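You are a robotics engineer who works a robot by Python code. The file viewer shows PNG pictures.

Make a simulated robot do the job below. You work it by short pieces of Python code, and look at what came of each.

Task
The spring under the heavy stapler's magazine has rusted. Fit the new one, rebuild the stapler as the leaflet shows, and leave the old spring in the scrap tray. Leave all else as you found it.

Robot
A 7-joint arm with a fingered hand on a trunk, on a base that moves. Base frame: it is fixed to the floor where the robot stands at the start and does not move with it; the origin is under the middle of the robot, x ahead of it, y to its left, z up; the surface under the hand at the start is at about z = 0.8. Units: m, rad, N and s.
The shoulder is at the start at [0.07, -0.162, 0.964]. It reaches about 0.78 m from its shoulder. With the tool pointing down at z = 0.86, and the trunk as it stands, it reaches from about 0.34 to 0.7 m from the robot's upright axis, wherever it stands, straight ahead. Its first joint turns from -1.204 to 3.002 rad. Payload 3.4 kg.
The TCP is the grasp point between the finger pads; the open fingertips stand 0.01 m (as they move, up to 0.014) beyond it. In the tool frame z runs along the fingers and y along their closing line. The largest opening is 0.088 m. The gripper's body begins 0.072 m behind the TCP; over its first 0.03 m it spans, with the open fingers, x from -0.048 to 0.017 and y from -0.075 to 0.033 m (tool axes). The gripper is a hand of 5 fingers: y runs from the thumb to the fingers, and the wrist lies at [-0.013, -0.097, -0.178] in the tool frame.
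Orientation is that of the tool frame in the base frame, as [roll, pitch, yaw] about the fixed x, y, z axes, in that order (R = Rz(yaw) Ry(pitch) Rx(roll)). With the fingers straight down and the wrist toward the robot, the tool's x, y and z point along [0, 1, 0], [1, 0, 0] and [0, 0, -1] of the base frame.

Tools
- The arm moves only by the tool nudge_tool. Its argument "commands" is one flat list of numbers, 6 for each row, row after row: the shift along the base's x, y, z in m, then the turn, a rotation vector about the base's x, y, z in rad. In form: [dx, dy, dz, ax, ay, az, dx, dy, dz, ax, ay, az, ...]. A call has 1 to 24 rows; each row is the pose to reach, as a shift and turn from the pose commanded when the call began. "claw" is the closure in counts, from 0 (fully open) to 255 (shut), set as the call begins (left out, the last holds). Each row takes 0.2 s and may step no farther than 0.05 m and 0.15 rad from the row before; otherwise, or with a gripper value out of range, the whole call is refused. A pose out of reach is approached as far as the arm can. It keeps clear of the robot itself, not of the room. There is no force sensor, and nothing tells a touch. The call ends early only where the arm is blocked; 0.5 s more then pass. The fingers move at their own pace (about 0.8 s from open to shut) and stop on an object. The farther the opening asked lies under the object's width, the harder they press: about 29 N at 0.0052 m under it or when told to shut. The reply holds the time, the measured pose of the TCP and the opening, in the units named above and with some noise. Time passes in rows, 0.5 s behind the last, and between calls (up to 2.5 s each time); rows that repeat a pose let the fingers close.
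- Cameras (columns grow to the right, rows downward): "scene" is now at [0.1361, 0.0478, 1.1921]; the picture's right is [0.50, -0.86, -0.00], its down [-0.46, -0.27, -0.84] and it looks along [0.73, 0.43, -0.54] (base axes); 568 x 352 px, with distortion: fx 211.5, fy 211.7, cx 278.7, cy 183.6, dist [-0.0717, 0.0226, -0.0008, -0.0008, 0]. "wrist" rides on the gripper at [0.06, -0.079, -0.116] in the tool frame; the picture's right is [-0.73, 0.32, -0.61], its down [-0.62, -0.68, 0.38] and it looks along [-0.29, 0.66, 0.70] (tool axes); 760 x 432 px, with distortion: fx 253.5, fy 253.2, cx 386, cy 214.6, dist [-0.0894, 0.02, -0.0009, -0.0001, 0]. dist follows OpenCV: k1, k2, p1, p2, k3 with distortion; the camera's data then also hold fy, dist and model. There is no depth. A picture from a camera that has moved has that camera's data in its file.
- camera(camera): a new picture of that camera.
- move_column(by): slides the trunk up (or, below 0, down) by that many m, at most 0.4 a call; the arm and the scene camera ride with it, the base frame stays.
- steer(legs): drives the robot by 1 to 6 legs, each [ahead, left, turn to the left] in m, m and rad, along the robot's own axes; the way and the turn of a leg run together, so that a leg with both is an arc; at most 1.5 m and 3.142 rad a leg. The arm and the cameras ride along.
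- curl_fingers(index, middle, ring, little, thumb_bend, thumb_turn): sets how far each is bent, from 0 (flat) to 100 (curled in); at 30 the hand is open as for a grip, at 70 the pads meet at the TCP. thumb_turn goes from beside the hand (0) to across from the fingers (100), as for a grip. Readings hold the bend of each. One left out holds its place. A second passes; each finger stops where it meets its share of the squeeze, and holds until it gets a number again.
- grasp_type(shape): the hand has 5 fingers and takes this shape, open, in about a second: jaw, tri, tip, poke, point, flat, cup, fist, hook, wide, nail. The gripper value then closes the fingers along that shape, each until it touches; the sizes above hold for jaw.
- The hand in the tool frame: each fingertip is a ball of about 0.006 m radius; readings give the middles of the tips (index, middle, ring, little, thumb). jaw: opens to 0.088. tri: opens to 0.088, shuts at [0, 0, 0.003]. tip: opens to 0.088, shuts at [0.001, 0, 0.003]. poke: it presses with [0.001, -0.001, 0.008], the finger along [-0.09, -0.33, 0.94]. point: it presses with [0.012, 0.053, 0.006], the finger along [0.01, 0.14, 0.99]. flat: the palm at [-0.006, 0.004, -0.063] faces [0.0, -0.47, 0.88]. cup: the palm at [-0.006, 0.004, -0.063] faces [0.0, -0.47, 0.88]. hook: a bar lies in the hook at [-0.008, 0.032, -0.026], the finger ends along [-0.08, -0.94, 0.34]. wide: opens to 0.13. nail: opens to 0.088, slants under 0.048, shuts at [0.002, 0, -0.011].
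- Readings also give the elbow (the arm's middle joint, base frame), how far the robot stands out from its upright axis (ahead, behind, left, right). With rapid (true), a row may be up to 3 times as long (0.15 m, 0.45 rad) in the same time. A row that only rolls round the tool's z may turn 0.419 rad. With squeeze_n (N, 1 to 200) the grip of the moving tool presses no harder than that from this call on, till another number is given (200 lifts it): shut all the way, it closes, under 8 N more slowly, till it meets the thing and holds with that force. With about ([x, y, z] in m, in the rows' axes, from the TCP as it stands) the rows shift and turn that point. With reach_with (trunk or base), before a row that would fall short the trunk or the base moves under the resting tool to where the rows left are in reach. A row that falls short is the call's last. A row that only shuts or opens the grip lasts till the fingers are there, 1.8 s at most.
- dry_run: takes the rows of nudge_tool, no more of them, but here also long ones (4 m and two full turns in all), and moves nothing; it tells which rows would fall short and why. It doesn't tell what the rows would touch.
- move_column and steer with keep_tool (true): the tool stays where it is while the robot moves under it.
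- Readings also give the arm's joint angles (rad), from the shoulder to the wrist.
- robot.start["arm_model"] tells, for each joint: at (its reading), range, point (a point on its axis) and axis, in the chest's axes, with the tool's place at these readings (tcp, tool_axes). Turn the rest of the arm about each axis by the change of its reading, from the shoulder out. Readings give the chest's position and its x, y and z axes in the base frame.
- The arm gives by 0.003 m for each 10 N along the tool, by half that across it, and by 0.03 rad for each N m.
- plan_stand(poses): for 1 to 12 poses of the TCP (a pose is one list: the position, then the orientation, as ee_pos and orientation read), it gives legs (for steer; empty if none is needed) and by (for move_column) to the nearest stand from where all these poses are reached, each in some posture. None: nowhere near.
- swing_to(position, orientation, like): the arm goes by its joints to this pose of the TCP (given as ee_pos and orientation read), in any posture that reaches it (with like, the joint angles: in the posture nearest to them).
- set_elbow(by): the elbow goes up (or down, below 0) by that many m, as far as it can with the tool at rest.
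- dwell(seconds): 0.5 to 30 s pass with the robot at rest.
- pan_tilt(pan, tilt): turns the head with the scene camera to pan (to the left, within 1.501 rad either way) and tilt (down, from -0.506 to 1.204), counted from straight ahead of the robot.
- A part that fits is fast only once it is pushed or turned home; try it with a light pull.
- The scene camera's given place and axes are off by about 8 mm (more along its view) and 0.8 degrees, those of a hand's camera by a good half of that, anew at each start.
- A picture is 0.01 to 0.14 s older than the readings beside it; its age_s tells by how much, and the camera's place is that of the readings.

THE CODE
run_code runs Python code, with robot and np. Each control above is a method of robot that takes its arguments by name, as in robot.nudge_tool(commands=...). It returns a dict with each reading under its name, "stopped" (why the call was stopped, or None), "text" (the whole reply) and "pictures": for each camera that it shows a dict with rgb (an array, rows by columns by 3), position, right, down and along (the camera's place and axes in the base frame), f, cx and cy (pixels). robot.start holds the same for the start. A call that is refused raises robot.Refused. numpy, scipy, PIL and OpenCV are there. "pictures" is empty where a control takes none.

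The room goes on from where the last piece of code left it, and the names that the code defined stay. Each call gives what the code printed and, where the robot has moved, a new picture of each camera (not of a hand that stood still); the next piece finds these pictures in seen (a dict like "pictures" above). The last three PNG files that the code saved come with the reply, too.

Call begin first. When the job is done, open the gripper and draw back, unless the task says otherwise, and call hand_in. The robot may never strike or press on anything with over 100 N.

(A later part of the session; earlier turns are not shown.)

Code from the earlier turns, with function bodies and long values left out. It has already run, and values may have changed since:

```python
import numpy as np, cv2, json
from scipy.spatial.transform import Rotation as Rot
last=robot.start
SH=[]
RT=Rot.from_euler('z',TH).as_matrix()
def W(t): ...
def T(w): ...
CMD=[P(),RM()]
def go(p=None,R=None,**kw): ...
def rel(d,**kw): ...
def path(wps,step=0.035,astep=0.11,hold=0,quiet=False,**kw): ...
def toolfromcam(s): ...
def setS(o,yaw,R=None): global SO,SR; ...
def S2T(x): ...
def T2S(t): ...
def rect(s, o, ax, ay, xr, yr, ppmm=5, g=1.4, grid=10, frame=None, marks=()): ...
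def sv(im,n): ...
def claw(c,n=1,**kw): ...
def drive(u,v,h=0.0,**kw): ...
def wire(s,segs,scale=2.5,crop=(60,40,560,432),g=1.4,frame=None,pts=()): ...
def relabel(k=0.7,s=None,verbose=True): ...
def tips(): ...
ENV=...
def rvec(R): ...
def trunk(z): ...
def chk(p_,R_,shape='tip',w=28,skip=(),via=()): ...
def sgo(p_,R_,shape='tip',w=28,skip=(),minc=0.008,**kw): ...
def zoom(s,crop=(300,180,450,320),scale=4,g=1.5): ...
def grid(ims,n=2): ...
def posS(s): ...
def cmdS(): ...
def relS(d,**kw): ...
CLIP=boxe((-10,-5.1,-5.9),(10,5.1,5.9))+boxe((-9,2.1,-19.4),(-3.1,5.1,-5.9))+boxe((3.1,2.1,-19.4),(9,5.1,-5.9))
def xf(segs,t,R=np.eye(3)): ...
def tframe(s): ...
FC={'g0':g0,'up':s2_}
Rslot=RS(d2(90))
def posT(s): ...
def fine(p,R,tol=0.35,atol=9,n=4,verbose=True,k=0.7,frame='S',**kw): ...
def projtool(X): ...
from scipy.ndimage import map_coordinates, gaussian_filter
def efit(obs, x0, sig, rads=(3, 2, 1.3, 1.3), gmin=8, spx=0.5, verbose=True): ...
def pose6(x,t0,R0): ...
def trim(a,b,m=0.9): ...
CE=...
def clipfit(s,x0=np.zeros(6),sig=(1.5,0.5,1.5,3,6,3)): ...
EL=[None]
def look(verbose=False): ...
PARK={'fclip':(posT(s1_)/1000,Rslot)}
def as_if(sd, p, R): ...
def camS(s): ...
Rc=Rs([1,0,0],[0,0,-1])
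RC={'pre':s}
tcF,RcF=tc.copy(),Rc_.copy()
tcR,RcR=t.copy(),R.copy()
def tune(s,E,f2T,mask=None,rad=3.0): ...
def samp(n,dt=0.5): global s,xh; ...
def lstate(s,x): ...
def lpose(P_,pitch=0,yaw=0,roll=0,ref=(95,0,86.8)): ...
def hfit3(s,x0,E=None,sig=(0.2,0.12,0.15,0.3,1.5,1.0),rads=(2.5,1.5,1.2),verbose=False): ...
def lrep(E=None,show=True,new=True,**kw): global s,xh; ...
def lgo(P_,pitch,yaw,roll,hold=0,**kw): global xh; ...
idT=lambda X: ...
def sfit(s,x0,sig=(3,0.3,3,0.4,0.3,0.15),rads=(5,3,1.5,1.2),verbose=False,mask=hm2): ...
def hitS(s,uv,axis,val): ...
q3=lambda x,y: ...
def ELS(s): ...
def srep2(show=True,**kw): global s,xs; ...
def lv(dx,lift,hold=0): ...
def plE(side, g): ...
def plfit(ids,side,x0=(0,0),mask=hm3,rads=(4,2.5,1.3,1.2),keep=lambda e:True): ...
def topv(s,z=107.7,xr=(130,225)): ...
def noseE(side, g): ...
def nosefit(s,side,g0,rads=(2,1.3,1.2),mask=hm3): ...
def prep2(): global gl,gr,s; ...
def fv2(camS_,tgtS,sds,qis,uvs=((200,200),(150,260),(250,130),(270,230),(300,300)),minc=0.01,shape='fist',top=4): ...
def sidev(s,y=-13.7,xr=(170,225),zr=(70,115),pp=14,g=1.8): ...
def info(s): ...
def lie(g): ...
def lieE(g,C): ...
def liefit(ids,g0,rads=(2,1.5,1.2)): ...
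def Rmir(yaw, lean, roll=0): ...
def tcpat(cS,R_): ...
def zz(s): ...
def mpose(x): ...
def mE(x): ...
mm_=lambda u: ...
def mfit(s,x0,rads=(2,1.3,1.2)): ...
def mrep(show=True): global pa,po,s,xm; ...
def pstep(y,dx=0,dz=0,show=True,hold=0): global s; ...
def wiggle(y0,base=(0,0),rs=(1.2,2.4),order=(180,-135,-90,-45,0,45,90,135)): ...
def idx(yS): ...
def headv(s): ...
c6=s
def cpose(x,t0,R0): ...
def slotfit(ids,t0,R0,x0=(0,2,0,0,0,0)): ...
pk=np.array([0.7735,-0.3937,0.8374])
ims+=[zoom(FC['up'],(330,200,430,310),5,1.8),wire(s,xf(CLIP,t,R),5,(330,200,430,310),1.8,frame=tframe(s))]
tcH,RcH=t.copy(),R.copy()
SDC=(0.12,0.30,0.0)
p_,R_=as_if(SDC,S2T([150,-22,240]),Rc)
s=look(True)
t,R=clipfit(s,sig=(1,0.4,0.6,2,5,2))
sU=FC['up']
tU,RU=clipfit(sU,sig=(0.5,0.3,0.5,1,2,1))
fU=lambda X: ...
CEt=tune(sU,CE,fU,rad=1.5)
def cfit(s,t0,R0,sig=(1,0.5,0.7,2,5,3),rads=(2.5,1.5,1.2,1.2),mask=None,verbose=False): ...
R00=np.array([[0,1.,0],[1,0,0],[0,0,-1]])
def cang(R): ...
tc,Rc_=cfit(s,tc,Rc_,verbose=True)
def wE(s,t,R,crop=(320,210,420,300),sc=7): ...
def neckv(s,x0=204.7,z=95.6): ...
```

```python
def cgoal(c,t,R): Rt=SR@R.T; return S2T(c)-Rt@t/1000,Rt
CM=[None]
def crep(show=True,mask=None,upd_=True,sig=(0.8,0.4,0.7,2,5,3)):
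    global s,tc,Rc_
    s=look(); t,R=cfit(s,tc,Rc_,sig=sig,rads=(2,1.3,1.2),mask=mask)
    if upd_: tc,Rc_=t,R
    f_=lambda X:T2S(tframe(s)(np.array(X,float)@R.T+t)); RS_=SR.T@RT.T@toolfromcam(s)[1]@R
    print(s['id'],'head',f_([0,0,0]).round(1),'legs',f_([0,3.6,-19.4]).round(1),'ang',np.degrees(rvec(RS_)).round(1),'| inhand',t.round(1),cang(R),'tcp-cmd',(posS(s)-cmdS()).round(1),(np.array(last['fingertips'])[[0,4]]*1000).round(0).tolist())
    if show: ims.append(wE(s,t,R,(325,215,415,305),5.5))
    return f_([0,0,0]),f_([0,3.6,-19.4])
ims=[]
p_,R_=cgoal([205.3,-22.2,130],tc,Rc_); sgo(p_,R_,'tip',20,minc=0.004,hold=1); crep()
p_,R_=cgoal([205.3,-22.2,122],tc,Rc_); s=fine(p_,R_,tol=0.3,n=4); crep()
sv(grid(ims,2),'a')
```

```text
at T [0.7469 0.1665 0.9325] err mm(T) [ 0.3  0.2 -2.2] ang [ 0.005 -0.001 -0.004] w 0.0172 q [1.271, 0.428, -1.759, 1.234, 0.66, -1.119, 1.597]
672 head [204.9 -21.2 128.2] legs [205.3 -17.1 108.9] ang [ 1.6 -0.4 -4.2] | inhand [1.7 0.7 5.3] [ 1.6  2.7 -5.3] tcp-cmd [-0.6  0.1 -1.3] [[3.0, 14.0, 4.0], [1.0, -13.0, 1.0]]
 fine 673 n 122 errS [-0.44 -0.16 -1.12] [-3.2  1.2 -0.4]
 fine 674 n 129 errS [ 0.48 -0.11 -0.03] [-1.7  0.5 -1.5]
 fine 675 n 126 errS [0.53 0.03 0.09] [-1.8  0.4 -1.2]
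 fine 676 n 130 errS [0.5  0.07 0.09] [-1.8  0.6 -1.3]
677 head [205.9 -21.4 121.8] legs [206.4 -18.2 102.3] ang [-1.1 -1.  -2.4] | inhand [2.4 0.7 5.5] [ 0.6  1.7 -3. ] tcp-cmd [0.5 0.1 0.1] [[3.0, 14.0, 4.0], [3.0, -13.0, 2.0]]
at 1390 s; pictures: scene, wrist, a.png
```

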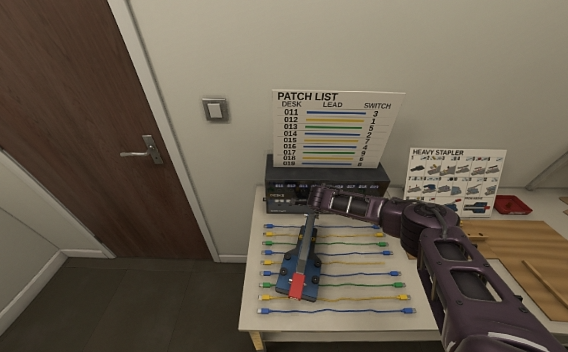

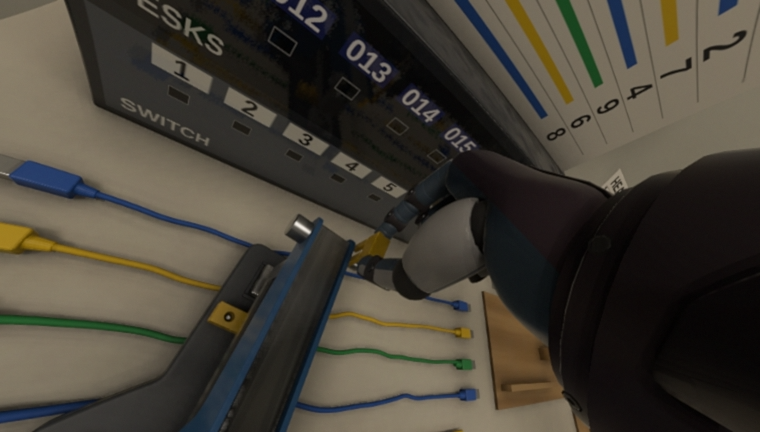

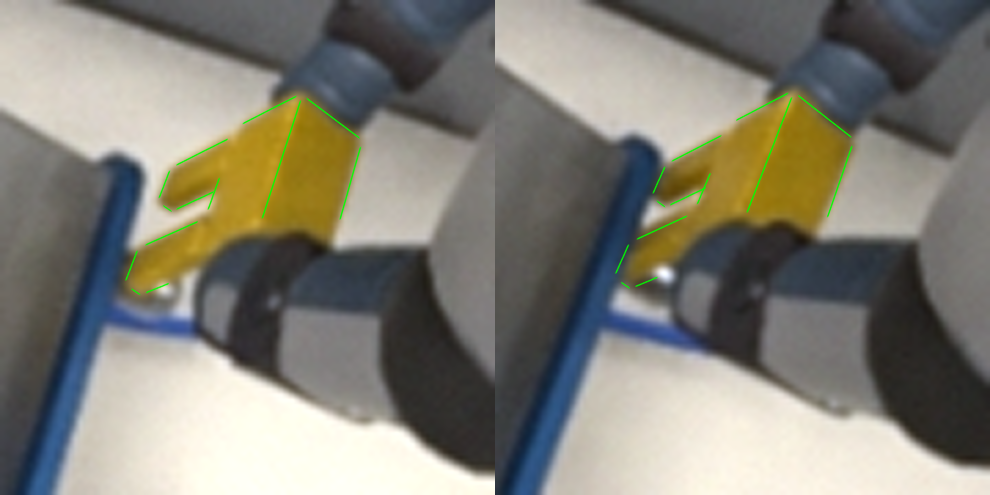

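```python
ims=[]; claw(255,2,squeeze_n=11); crep(False)
p_,R_=cgoal([205.3,-22.2,121.5],tc,Rc_); s=fine(p_,R_,tol=0.35,n=3); h_,l_=crep()
tcx,Rcx=tc.copy(),Rc_.copy()
# from here on the leg ends are hidden by the plate: fit the head only
hmask=lambda u:u[0]>361+(262-u[1])*0.25
def cstep(z,dx=0,dy=0,show=True,hold=0,c0=(205.3,-22.2)):
    go(*cgoal([c0[0]+dx,c0[1]+dy,z],tcx,Rcx),quiet=True,hold=hold); print(z,end=' '); h_,l_=crep(show,mask=hmask,sig=(0.6,0.3,0.6,1.5,3,2)); return h_[2]-z
for z in (119,117,115,113):
    lag=cstep(z)
    if lag>1.5: break
sv(grid(ims,3),'a')
```

```text
678 head [205.9 -21.2 121.7] legs [206.3 -17.9 102.3] ang [-0.9 -0.6 -2.2] | inhand [2.6 0.7 5.5] [ 1.   1.9 -3.1] tcp-cmd [0.5 0.1 0.1] [[-0.0, 14.0, 3.0], [3.0, -13.0, 2.0]]
 fine 679 n 121 errS [-0.19 -0.72 -0.49] [-1.4  4.  -3.9]
 fine 680 n 117 errS [-0.48  0.34 -0.22] [-1.3  2.8 -3.5]
 fine 681 n 109 errS [ 0.71 -0.16  0.15] [-1.2  2.9 -3.5]
682 head [206.  -22.4 121.6] legs [205.8 -18.2 102.4] ang [ 2.  -0.   2.5] | inhand [2.5 0.8 5.6] [ 0.8  4.  -5.8] tcp-cmd [ 0.7 -0.2  0.2] [[0.0, 12.0, 3.0], [0.0, -15.0, 2.0]]
119 683 head [206.6 -21.9 119.5] legs [206.6 -18.3 100.1] ang [-0.2  0.2 -0.1] | inhand [2.4 0.7 5.7] [ 0.9  3.8 -5.8] tcp-cmd [1.4 0.5 0.6] [[0.0, 12.0, 3.0], [-0.0, -14.0, 2.0]]
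117 684 head [206.3 -21.2 117.7] legs [206.1 -17.5  98.3] ang [0.3 0.6 1. ] | inhand [2.3 0.7 5.8] [ 1.3  4.3 -6.9] tcp-cmd [1.1 1.2 0.9] [[0.0, 12.0, 3.0], [-0.0, -14.0, 2.0]]
115 685 head [205.6 -22.6 115.9] legs [205.3 -19.2  96.4] ang [-0.6  0.5  1.2] | inhand [2.3 0.7 5.6] [ 1.2  3.4 -7.1] tcp-cmd [ 0.3 -0.2  0.9] [[0.0, 12.0, 3.0], [-0.0, -14.0, 2.0]]
113 686 head [206.1 -22.2 115.5] legs [205.8 -19.   96. ] ang [-1.   0.5  1.4] | inhand [2.3 0.8 5.5] [ 1.1  3.  -7.2] tcp-cmd [0.8 0.2 2.4] [[0.0, 12.0, 3.0], [-1.0, -14.0, 1.0]]
at 1395 s; pictures: scene, wrist, a.png
```

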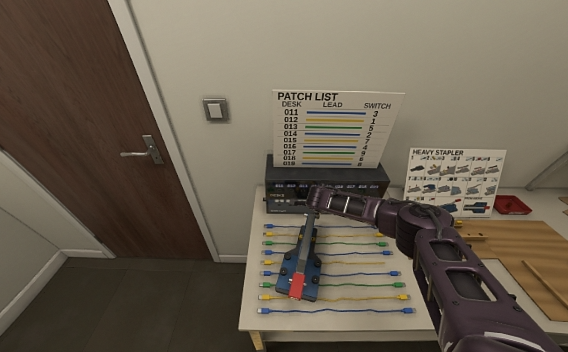

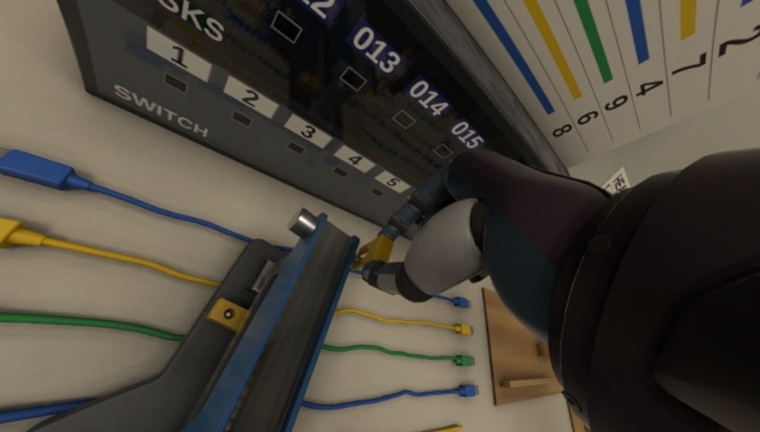

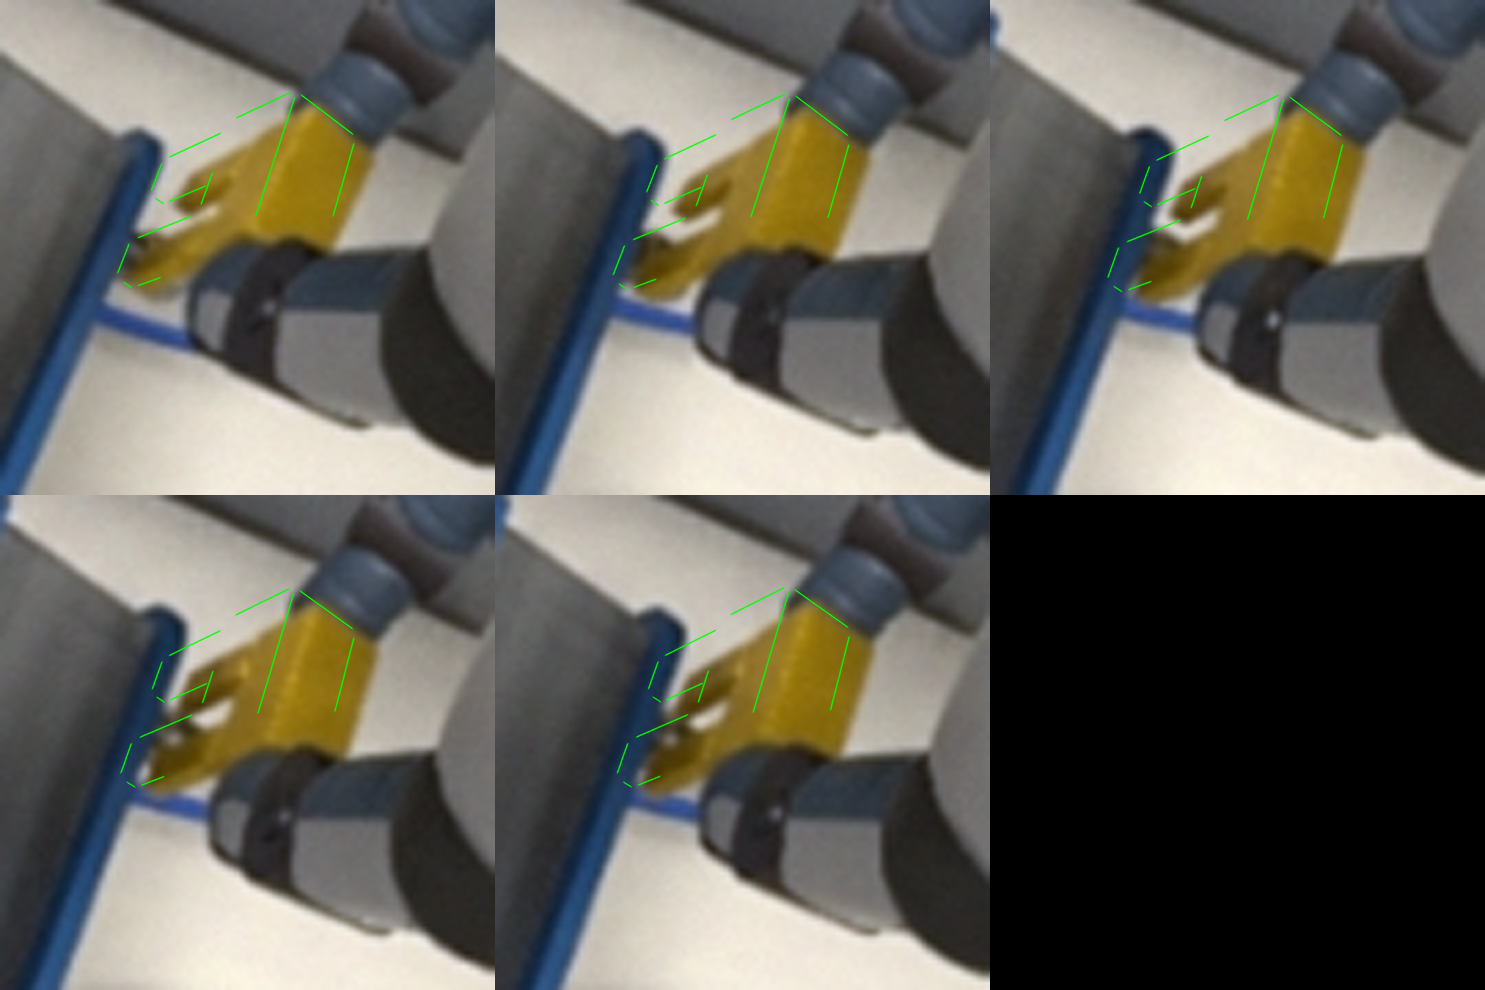

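```python
def yshot(s):
    im=s['rgb'].astype(float); m=np.clip(((im[...,0]-im[...,2])/(im[...,0]+im[...,2]+8)-0.25)/0.3,0,1)
    return m
def cfit2(s,t0,R0,mask=None,sig=(0.8,0.5,0.7,2,5,3)):
    m=gaussian_filter(yshot(s),0.6); best_=None
    Xin=np.array([(x,5.1,z) for x in(-8,-4.2,4.2,8) for z in(-8,-12,-16,-18.3)]+[(x,y,5.9) for x in(-3,3,8.8) for y in(-4,0,4)]+[(8.8,5.1,z) for z in(-4,0,4)],float)
    Xout=np.array([(x,5.1,-21.2) for x in(-7,-5,5,7)]+[(10.9,5.1,z) for z in(-9,-13,-17)]+[(11.7,5.1,z) for z in(-4,0,4)]+[(11.7,y,5.9) for y in(-3,0,3)]+[(x,-6.8,5.9) for x in(-2,3,8)]+[(-1.2,5.1,z) for z in(-12,-15,-18)],float)
    for dx in np.arange(-3.5,3.6,0.5):
        for dy in(-1,0,1):
            for ry in(-6,-3,0,3,6):
                for rz in(-6,-3,0,3,6):
                    t,R=pose6(np.array([dx,dy,0,0,ry,rz]),t0,R0); a=projtool(Xin@R.T+t); b=projtool(Xout@R.T+t)
                    ka=[k for k,u in enumerate(a) if mask is None or mask(u)]; kb=[k for k,u in enumerate(b) if mask is None or mask(u)]
                    sc=map_coordinates(m,[a[ka,1],a[ka,0]],order=1).mean()-map_coordinates(m,[b[kb,1],b[kb,0]],order=1).mean()
                    if best_ is None or sc>best_[0]: best_=(sc,t,R)
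    return cfit(s,best_[1],best_[2],sig=sig,rads=(1.5,1.2,1.2),mask=mask)+(best_[0],)
def crep(show=True,mask=None,sig=(0.8,0.4,0.7,2,5,3),new=True):
    global s,tc,Rc_
    if new: s=look()
    t,R,sc=cfit2(s,np.array([0.8,0.3,tc[2]]),Rot.from_rotvec(np.radians([0,0,0.])+0.5*rvec(Rc_@R00.T)).as_matrix()@R00 if CM[0] is None else Rc_,mask,sig); tc,Rc_=t,R
    f_=lambda X:T2S(tframe(s)(np.array(X,float)@R.T+t)); RS_=SR.T@RT.T@toolfromcam(s)[1]@R
    print(s['id'],'head',f_([0,0,0]).round(1),'legs',f_([0,3.6,-19.4]).round(1),'ang',np.degrees(rvec(RS_)).round(1),'| inhand',t.round(1),cang(R),'sc',round(sc,2),'tcp-cmd',(posS(s)-cmdS()).round(1),(np.array(s['fingertips'])[[0,4]]*1000).round(0).tolist())
    if show: ims.append(wE(s,t,R,(325,215,415,305),5.5))
    return f_([0,0,0]),f_([0,3.6,-19.4])
ims=[]; relS([0,0,12],hold=1,quiet=True); tc=np.array([0,0,5.3]); crep(); crep(new=False)
sv(grid(ims,2),'a')
```

```text
687 head [205.4 -24.8 125.9] legs [205.8 -22.6 106.3] ang [-4.1 -0.5 -4.3] | inhand [-0.2  0.4  5.3] [ 0.2 -0.1 -1.5] sc 0.76 tcp-cmd [0.8 0.1 0.4] [[0.0, 12.0, 3.0], [0.0, -14.0, 2.0]]
687 head [204.8 -24.3 126.6] legs [205.4 -22.2 107. ] ang [-4.2 -1.2 -4.3] | inhand [ 0.1 -0.3  4.5] [-0.5 -0.1 -1.6] sc 0.76 tcp-cmd [0.8 0.1 0.4] [[0.0, 12.0, 3.0], [0.0, -14.0, 2.0]]
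at 1396 s; pictures: scene, wrist, a.png
```

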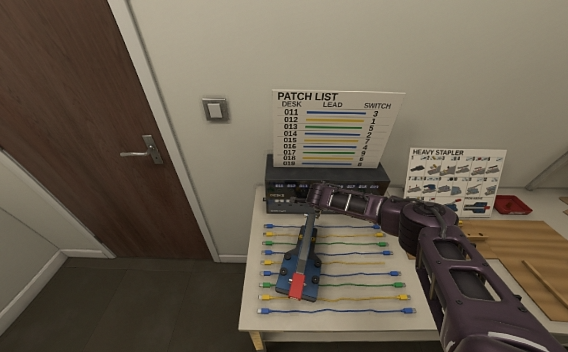

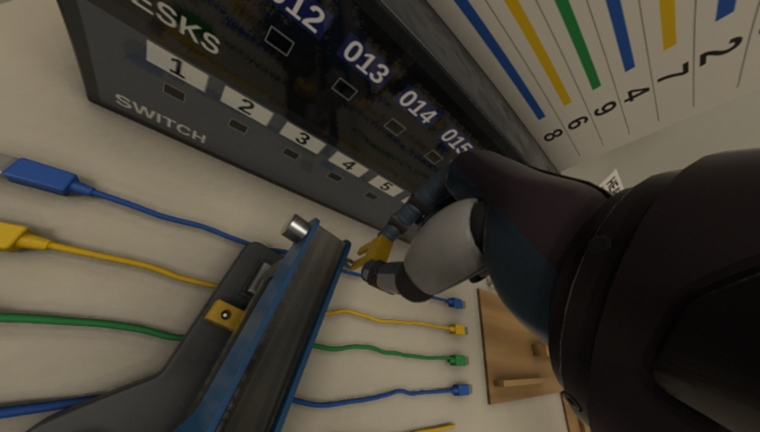

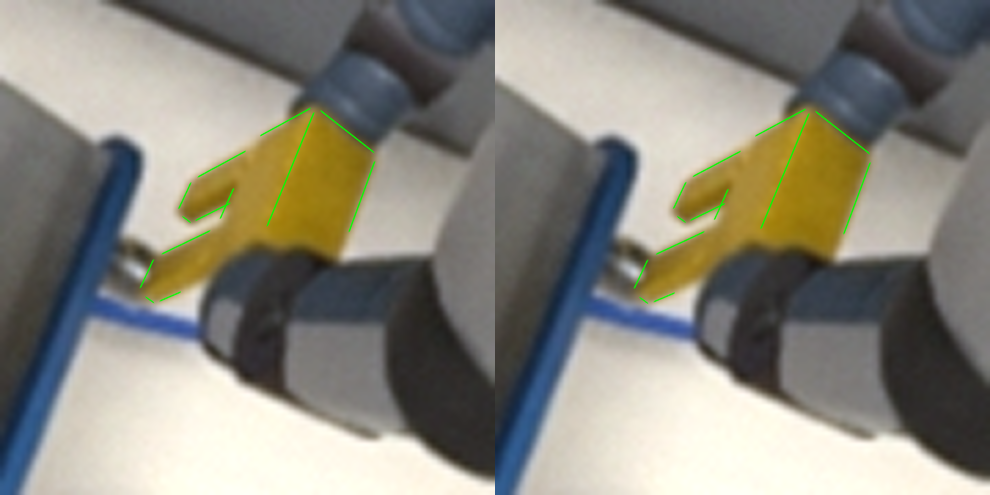

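```python
ims=[]; tc=np.array([0.0,0.1,4.8]); tcx,Rcx=tc.copy(),Rc_.copy()
p_,R_=cgoal([205.3,-22.2,123.5],tcx,Rcx); s=fine(p_,R_,tol=0.35,n=4); tc[2]=4.8; h_,l_=crep(new=False)
def cstep(z,dx=0,dy=0,show=True,hold=0,c0=(205.3,-22.2)):
    global tc
    go(*cgoal([c0[0]+dx,c0[1]+dy,z],tcx,Rcx),quiet=True,hold=hold); print(z,end=' '); tc=tcx.copy(); h_,l_=crep(show,mask=hmask,sig=(0.6,0.3,0.6,1.5,3,2)); return h_[2]-z
if abs(l_[1]+18.6)<0.9:
    for z in (120,117.5,115.5,113.5):
        lag=cstep(z)
        if lag>1.8: break
sv(grid(ims,3),'a')
```

```text
fine 688 n 122 errS [0.46 0.15 0.76] [-2.3 -0.4 -1.9]
 fine 689 n 135 errS [ 0.44 -0.16  0.68] [-2.7 -0.3 -2.6]
 fine 690 n 133 errS [ 0.06  0.96 -0.04] [-2.4 -0.2 -1.8]
 fine 691 n 138 errS [-0.61 -0.45  0.16] [-2.6 -0.3 -2.9]
691 head [204.2 -22.4 124.1] legs [204.2 -18.8 104.7] ang [-0.   0.1 -0.8] | inhand [ 0.2 -0.4  4.3] [-0.4  0.  -0.9] sc 0.78 tcp-cmd [-0.6 -0.5  0.2] [[0.0, 12.0, 3.0], [0.0, -14.0, 2.0]]
120 692 head [204.  -22.1 120.2] legs [204.  -18.5 100.8] ang [ 0.1 -0.   1.4] | inhand [ 0.1 -0.5  4.3] [-0.5  0.2 -3.1] sc 0.86 tcp-cmd [-0.7 -0.1 -0.3] [[0.0, 12.0, 3.0], [0.0, -14.0, 2.0]]
117.5 693 head [204.9 -22.  117.2] legs [204.9 -18.4  97.8] ang [-0.1 -0.3  1.6] | inhand [ 0.1 -0.5  4.4] [-0.8 -0.  -3.4] sc 0.85 tcp-cmd [ 0.2  0.1 -0.8] [[0.0, 12.0, 3.0], [0.0, -14.0, 2.0]]
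115.5 694 head [205.  -22.  116.3] legs [205.  -18.4  96.9] ang [-0.1 -0.3  2. ] | inhand [ 0.1 -0.5  4.4] [-0.8 -0.1 -3.7] sc 0.85 tcp-cmd [0.3 0.1 0.4] [[0.0, 12.0, 3.0], [0.0, -14.0, 2.0]]
113.5 695 head [204.9 -22.  114.4] legs [204.9 -18.6  95. ] ang [-0.6 -0.3  2.2] | inhand [ 0.  -0.5  4.4] [-0.8 -0.5 -3.9] sc 0.86 tcp-cmd [0.2 0.2 0.5] [[0.0, 12.0, 3.0], [0.0, -14.0, 2.0]]
at 1401 s; pictures: scene, wrist, a.png
```

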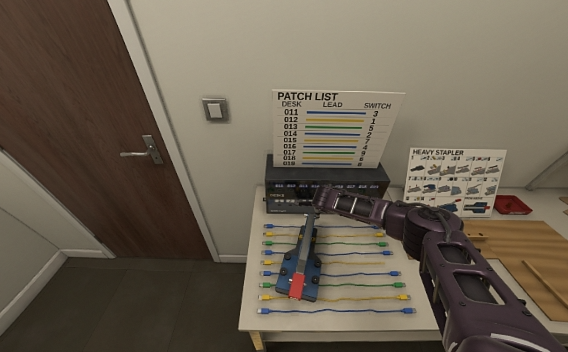

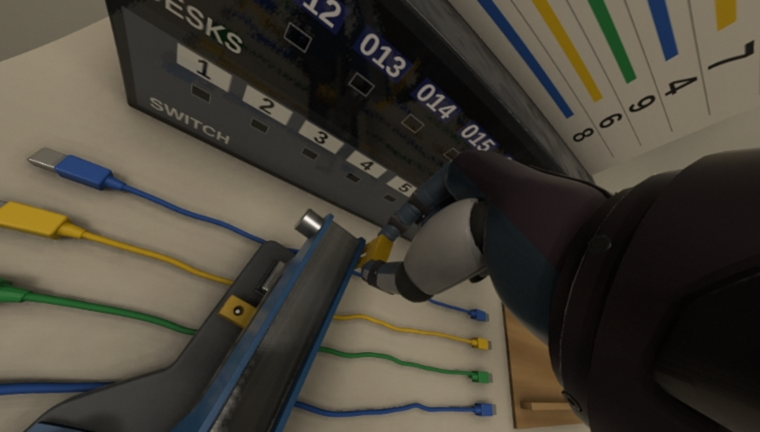

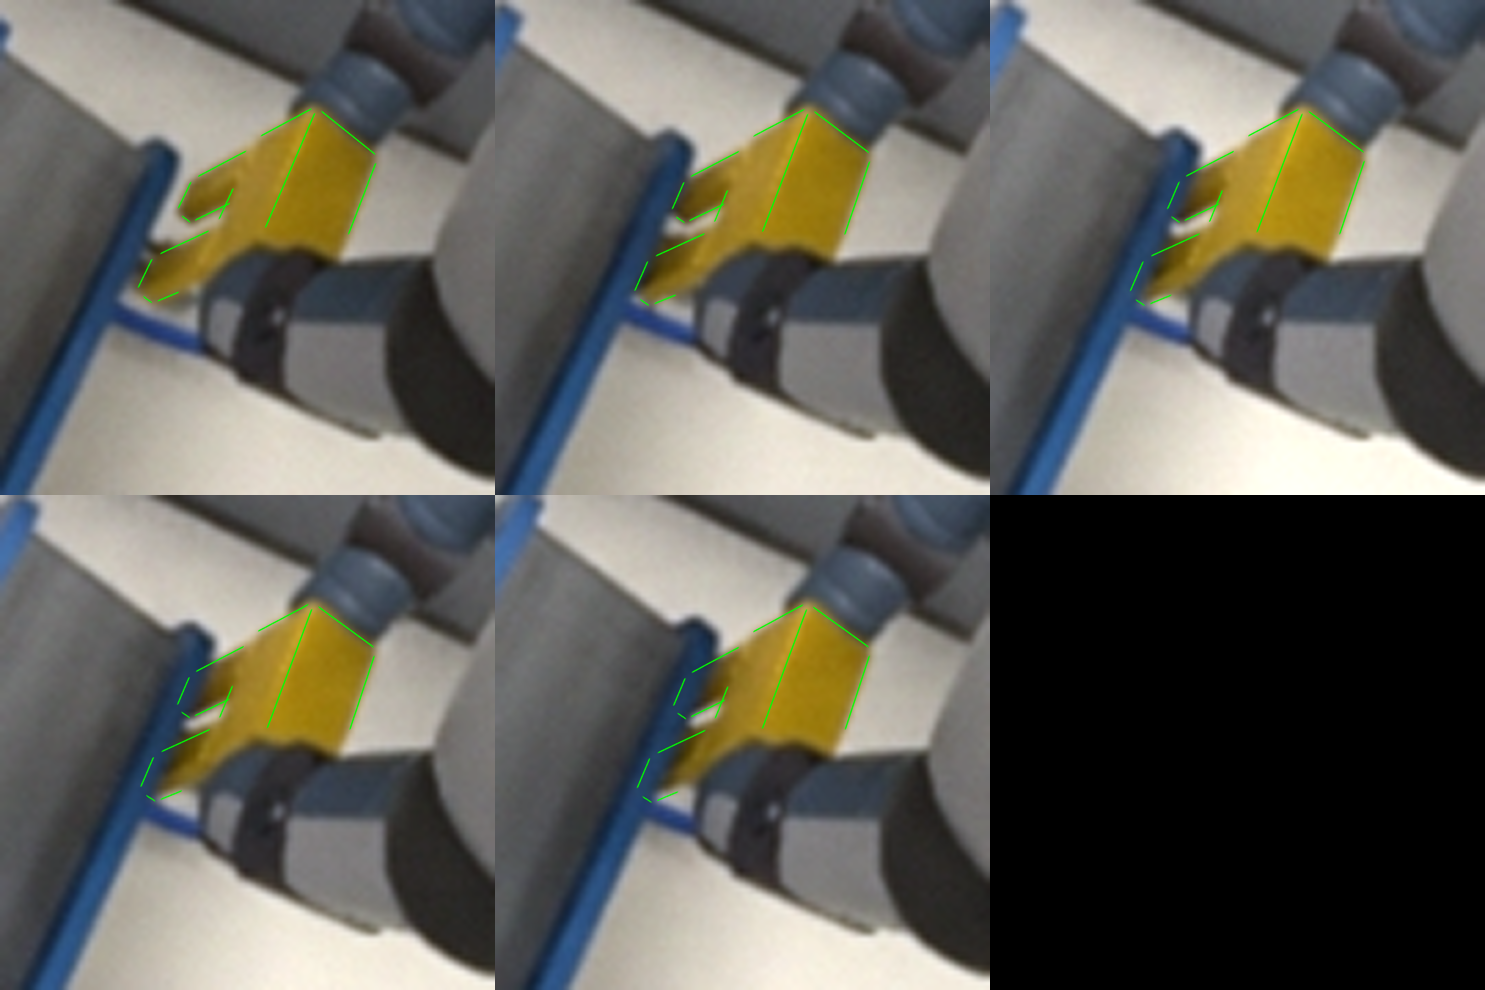

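```python
ims=[]
for z in (111.5,109.5,107.5,106,104.8):
    lag=cstep(z,dx=0.2,hold=1 if z<108 else 0)
    if lag>3: break
sv(grid(ims,3),'a')
```

```text
111.5 696 head [205.1 -22.9 112.6] legs [205.1 -19.5  93.1] ang [-0.6 -0.3  2.6] | inhand [-0.  -0.5  4.4] [-0.8 -0.5 -4.3] sc 0.86 tcp-cmd [ 0.2 -0.7  0.6] [[0.0, 12.0, 3.0], [0.0, -14.0, 2.0]]
109.5 697 head [205.2 -22.9 109.8] legs [205.  -19.5  90.4] ang [-0.4  0.   2.9] | inhand [-0.1 -0.5  4.4] [-0.5 -0.4 -4.7] sc 0.82 tcp-cmd [ 0.3 -0.6 -0.1] [[0.0, 12.0, 3.0], [0.0, -14.0, 2.0]]
107.5 698 head [205.2 -22.5 107.2] legs [205.  -17.1  88.2] ang [ 5.3 -0.2  3.1] | inhand [ 0.5 -0.5  4.2] [-0.7  5.3 -4.9] sc 0.78 tcp-cmd [ 0.3 -0.8 -0.9] [[0.0, 12.0, 3.0], [0.0, -14.0, 2.0]]
106 699 head [205.2 -22.  106.7] legs [205.2 -16.1  87.8] ang [ 6.7 -0.5  2.8] | inhand [0.4 0.3 4.7] [-0.8  6.7 -4.5] sc 0.76 tcp-cmd [-0.4 -0.1  0.5] [[0.0, 12.0, 3.0], [0.0, -14.0, 2.0]]
104.8 700 head [204.7 -21.6 107.1] legs [204.7 -15.4  88.3] ang [ 7.7 -0.6  2.6] | inhand [0.4 0.3 4.5] [-0.8  7.7 -4.3] sc 0.78 tcp-cmd [-1.   0.3  2. ] [[0.0, 12.0, 3.0], [0.0, -14.0, 2.0]]
at 1404 s; pictures: scene, wrist, a.png
```

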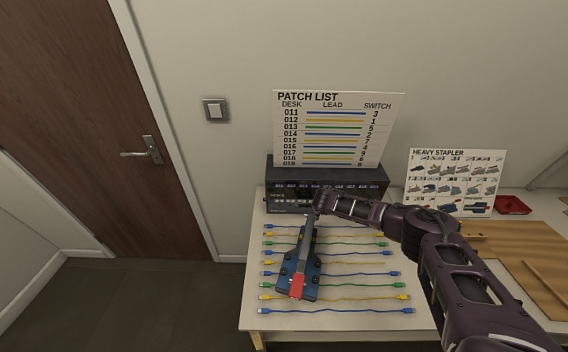

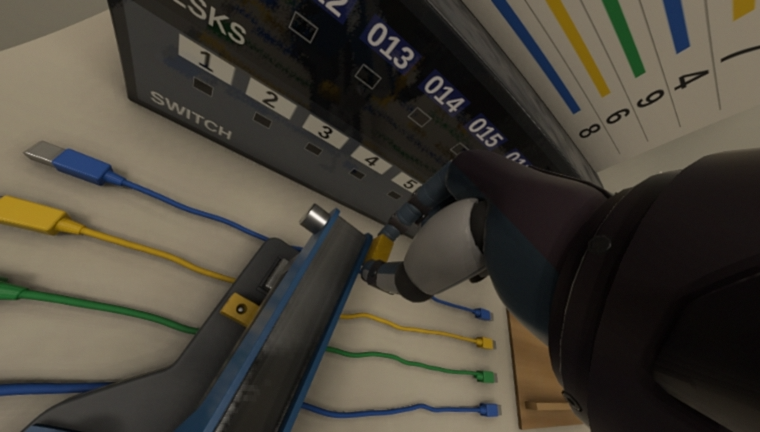

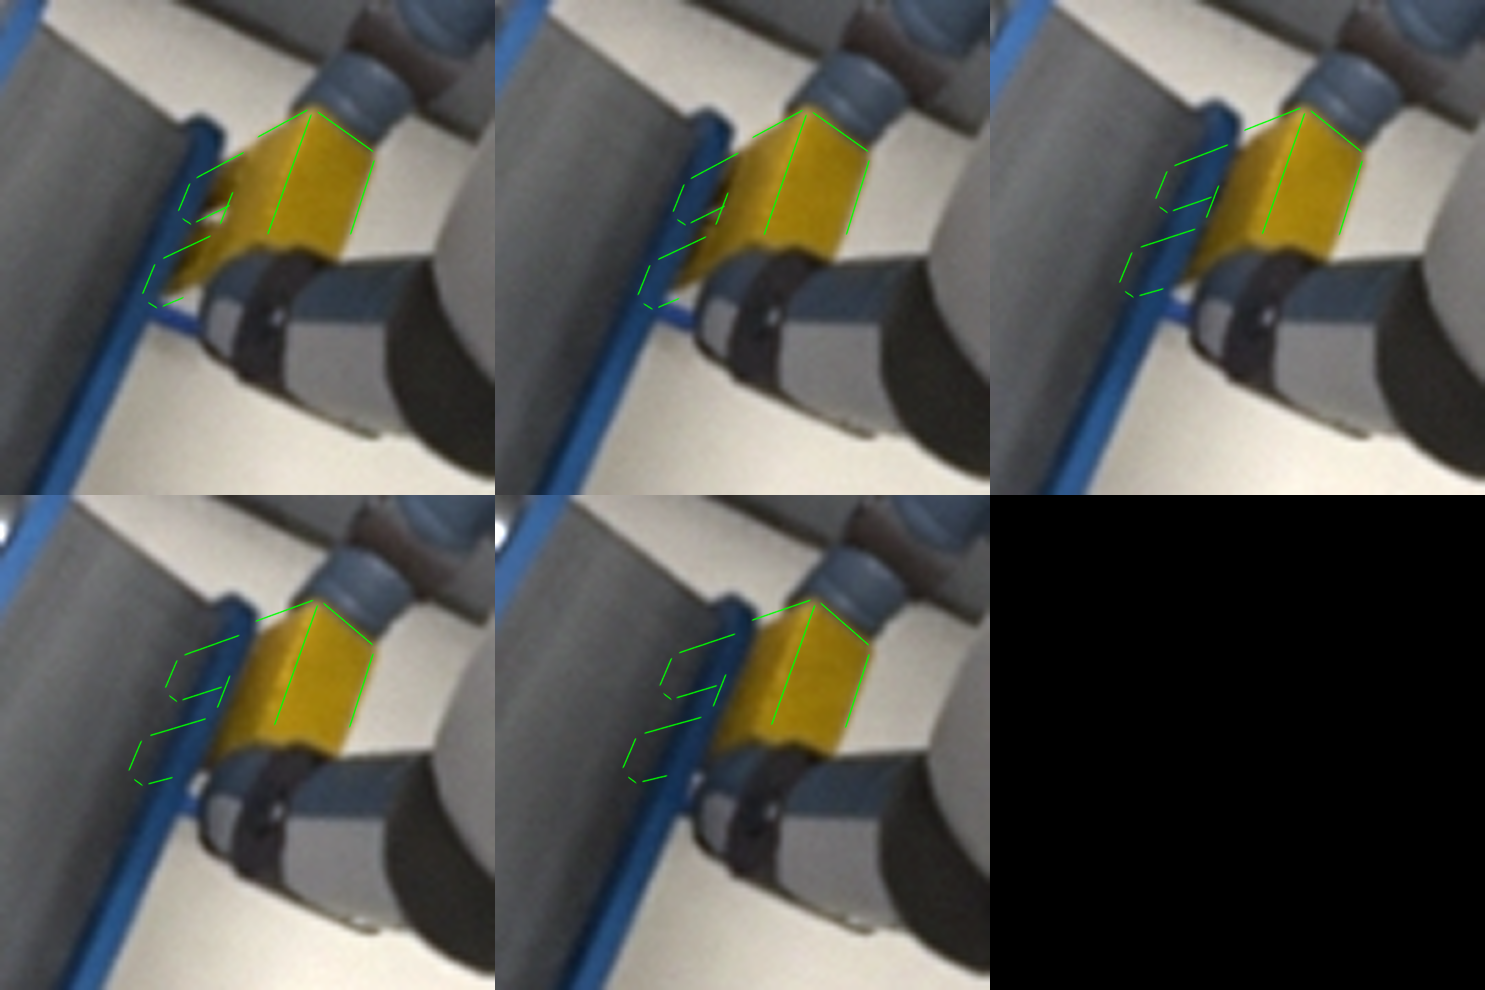

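```python
for i in list(range(79,86))+list(range(198,205)):
    c_=SH[i]['cmd']; print(i,'cmd',T2S(T(c_[0])).round(1),'pos',posS(SH[i]).round(1),'ee',T2S(T(np.array(SH[i]['ee_pos']))).round(1))
sv(grid([zoom(SH[i],(325,215,415,305),4,1.8) for i in (80,81,82,83,84,199,200,201,202,203)],5),'b')
ims=[]
for z in (107.2,108.4,109.6):
    lag=cstep(z,dx=0.2,hold=1)
sv(grid(ims,3),'a')
```

```text
79 cmd [205.3 -22.3 110.5] pos [204.9 -22.8 110.6] ee [203.9 -22.9 109.9]
80 cmd [205.3 -22.3 110.5] pos [204.9 -22.6 110.5] ee [203.9 -22.7 109.8]
81 cmd [205.3 -22.3 112. ] pos [205.2 -23.3 112.3] ee [205.9 -23.  112. ]
82 cmd [205.3 -22.3 113.5] pos [205.3 -23.  113.7] ee [205.8 -22.2 114.5]
83 cmd [205.3 -22.3 115. ] pos [205.3 -22.9 115.1] ee [205.4 -23.  115.7]
84 cmd [205.3 -22.3 127. ] pos [205.5 -22.7 128.7] ee [205.2 -22.5 128.4]
85 cmd [205.3 -22.3 152. ] pos [204.9 -22.9 153.3] ee [204.5 -22.4 153.6]
198 cmd [-32.5 -22.8  67.4] pos [-31.9 -22.4  67.2] ee [-32.4 -22.6  66.9]
199 cmd [-32.5 -22.8  67.4] pos [-32.1 -22.2  67.3] ee [-32.4 -23.1  66.8]
200 cmd [-32.5 -22.8  70.4] pos [-31.8 -23.   70.5] ee [-31.9 -22.8  70.3]
201 cmd [-32.5 -22.8  74.4] pos [-31.2 -27.1  73.3] ee [-32.2 -27.6  72.5]
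202 cmd [-32.5 -22.8  80.4] pos [-32.1 -22.6  80.4] ee [-32.7 -23.4  79.7]
203 cmd [-32.5 -22.8  92.4] pos [-31.9 -22.7  91.9] ee [-32.4 -23.2  91.7]
204 cmd [-32.5 -22.8 132.4] pos [-32.5 -23.2 133.5] ee [-33.8 -22.5 133.7]
107.2 701 head [204.6 -21.4 107.3] legs [204.6 -15.3  88.5] ang [ 7.7 -0.6  2.4] | inhand [0.4 0.3 4.6] [-0.9  7.7 -4. ] sc 0.77 tcp-cmd [-1.1  0.4 -0.2] [[0.0, 12.0, 3.0], [0.0, -14.0, 2.0]]
108.4 702 head [204.4 -21.3 107.4] legs [204.4 -15.3  88.6] ang [ 7.3 -0.4  2.5] | inhand [0.4 0.3 4.7] [-0.7  7.3 -4.2] sc 0.77 tcp-cmd [-1.2  0.5 -1.1] [[-0.0, 13.0, 3.0], [0.0, -14.0, 2.0]]
109.6 703 head [203.9 -20.9 108.2] legs [203.9 -15.2  89.3] ang [ 6.2 -0.1  0.7] | inhand [ 1.  -0.6  4.4] [-0.5  6.3 -2.4] sc 0.79 tcp-cmd [-0.9  0.3 -1.8] [[-0.0, 13.0, 2.0], [0.0, -14.0, 2.0]]
at 1405 s; pictures: scene, wrist, b.png, a.png
```

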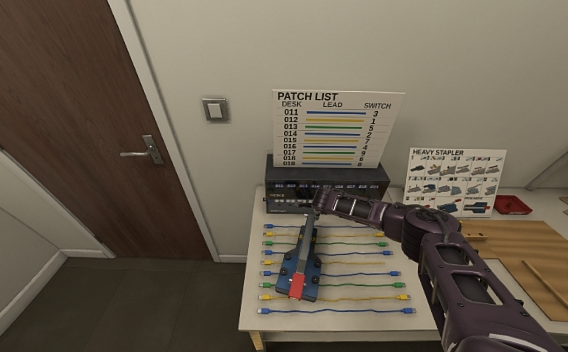

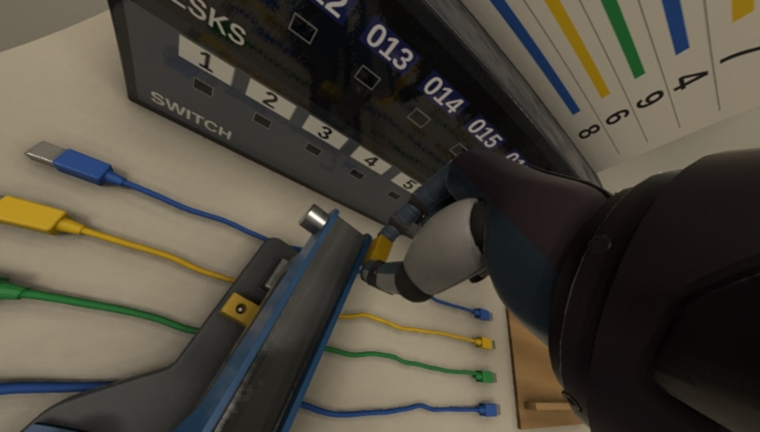

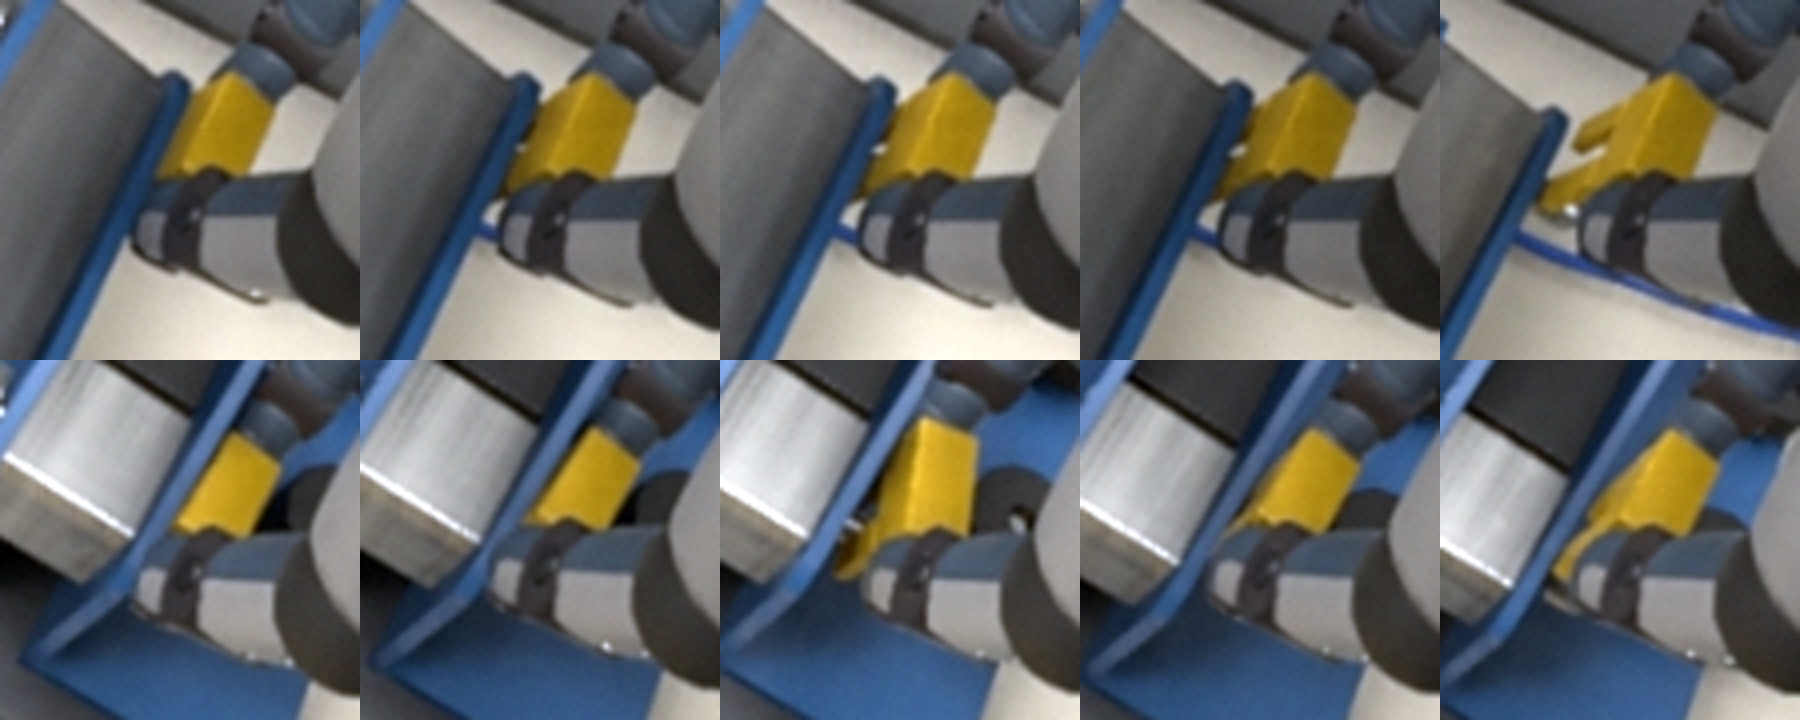

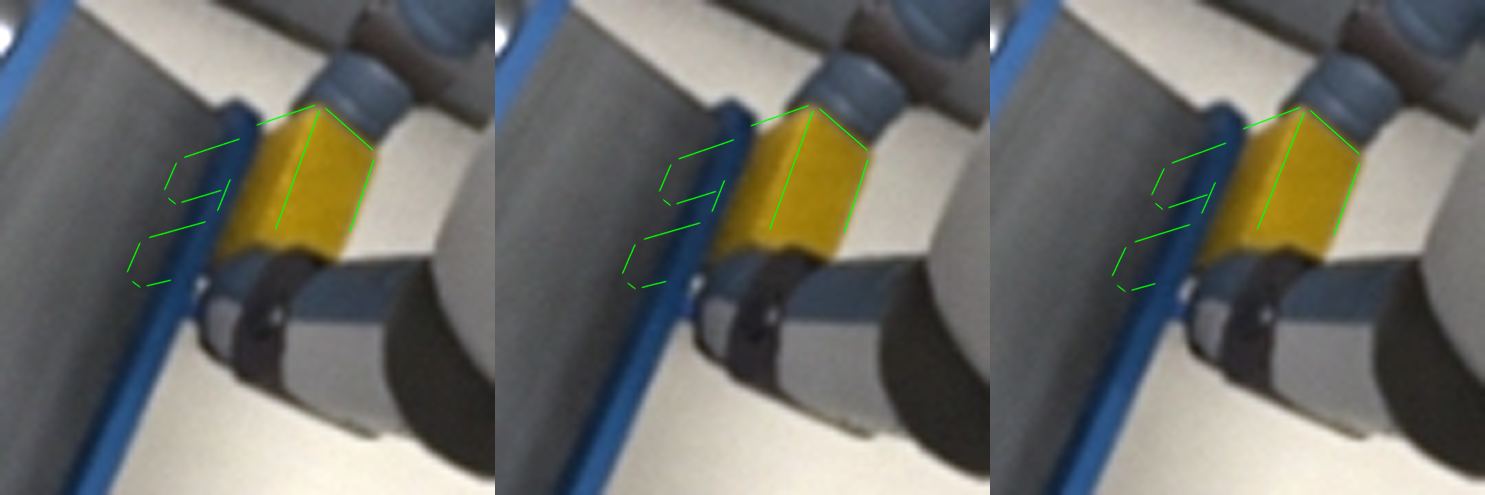

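```python
print(RC.keys(), FC.keys())
print(PARK['rclip'])
print(tcR,RcR)
r=cstep(105.5,dx=0.2,hold=1)
r=cstep(107.2,dx=0.2)
```

```text
dict_keys(['pre', 'g0', 'up', 'slot_open']) dict_keys(['g0', 'up', 'spre', 'held'])
{'p': array([ 0.7722, -0.4465,  0.8373]), 'R': array([[-0.9891, -0.015 , -0.1464],
       [-0.0141,  0.9999, -0.0067],
       [ 0.1464, -0.0046, -0.9892]]), 'tc': array([0.4718, 0.0968, 2.2624]), 'Rc': array([[-0.0127,  0.9889,  0.1479],
       [ 0.9999,  0.0135, -0.0041],
       [-0.006 ,  0.1479, -0.989 ]]), 'shot': 219}
[0.4718 0.0968 2.2624] [[-0.0127  0.9889  0.1479]
 [ 0.9999  0.0135 -0.0041]
 [-0.006   0.1479 -0.989 ]]
105.5 704 head [204.  -21.2 107.6] legs [204.  -15.1  88.9] ang [ 7.4 -0.5  1.7] | inhand [ 0.8 -0.5  4.1] [-0.7  7.4 -3.5] sc 0.75 tcp-cmd [-0.9  0.2  1.4] [[-0.0, 13.0, 2.0], [0.0, -14.0, 2.0]]
107.2 705 head [204.8 -21.5 107.2] legs [204.8 -15.5  88.4] ang [ 7.1 -0.5  1.7] | inhand [0.5 0.3 4.8] [-0.7  7.1 -3.5] sc 0.77 tcp-cmd [-0.9  0.3 -0.1] [[-0.0, 13.0, 2.0], [0.0, -14.0, 2.0]]
at 1406 s; pictures: scene, wrist
```

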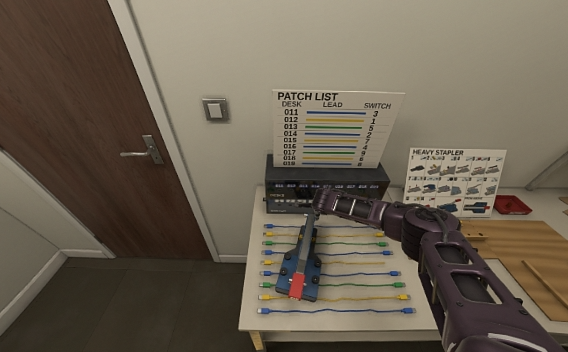

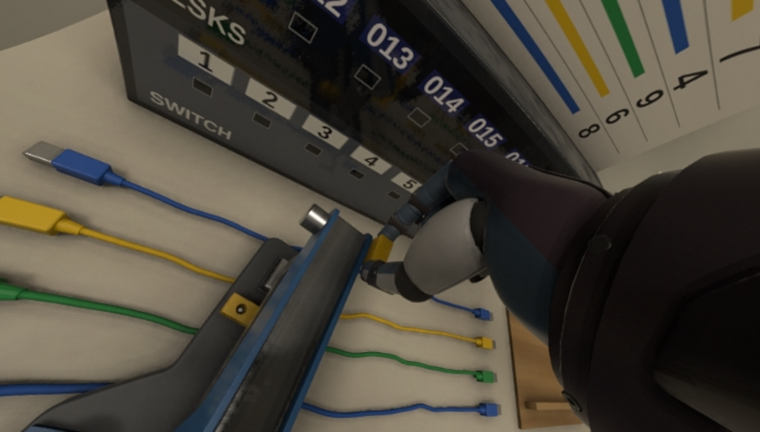

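```python
ims=[]
cstep(106.0,dx=0.2,hold=1)
cstep(107.0,dx=0.2,hold=1)
claw(190,3); s=look(); print(s['opening'] if 'opening' in s else '', tips() if False else ''); ims.append(zoom(s,(325,215,415,305),5.5))
claw(160,3); s=look(); ims.append(zoom(s,(325,215,415,305),5.5)); info(s)
ims.append(zoom(SH[79],(325,215,415,305),5.5)); info(SH[79])
sv(grid(ims,3),'a')
```

```text
106.0 706 head [204.7 -21.5 107.2] legs [204.7 -15.5  88.4] ang [ 7.2 -0.5  2.1] | inhand [0.4 0.3 4.6] [-0.7  7.2 -3.8] sc 0.78 tcp-cmd [-1.   0.3  1. ] [[-0.0, 13.0, 2.0], [0.0, -14.0, 2.0]]
107.0 707 head [204.8 -21.5 107.1] legs [204.7 -15.2  88.5] ang [ 8.2 -0.5  2.6] | inhand [0.5 0.3 4.7] [-0.8  8.3 -4.3] sc 0.77 tcp-cmd [-0.9  0.2 -0. ] [[-0.0, 13.0, 2.0], [0.0, -14.0, 2.0]]
 
709 base [0.122 0.303] -0.0 chest 1.3009 T [747.6 166.9 910.6] S [205.1 -21.8 110.6] q [ 1.23  0.44 -1.76  1.17  0.7  -0.95  1.44] z [-0.01  0.   -1.  ] y [ 0.96 -0.28 -0.01]
79 base [0.116 0.304] -0.0 chest 1.2979 T [747.1 166.1 910.6] S [204.9 -22.8 110.6] q [ 1.29  0.43 -1.85  1.16  0.74 -0.89  1.46] z [ 0.  0. -1.] y [ 0.97 -0.26  0.  ]
at 1409 s; pictures: scene, wrist, a.png
```

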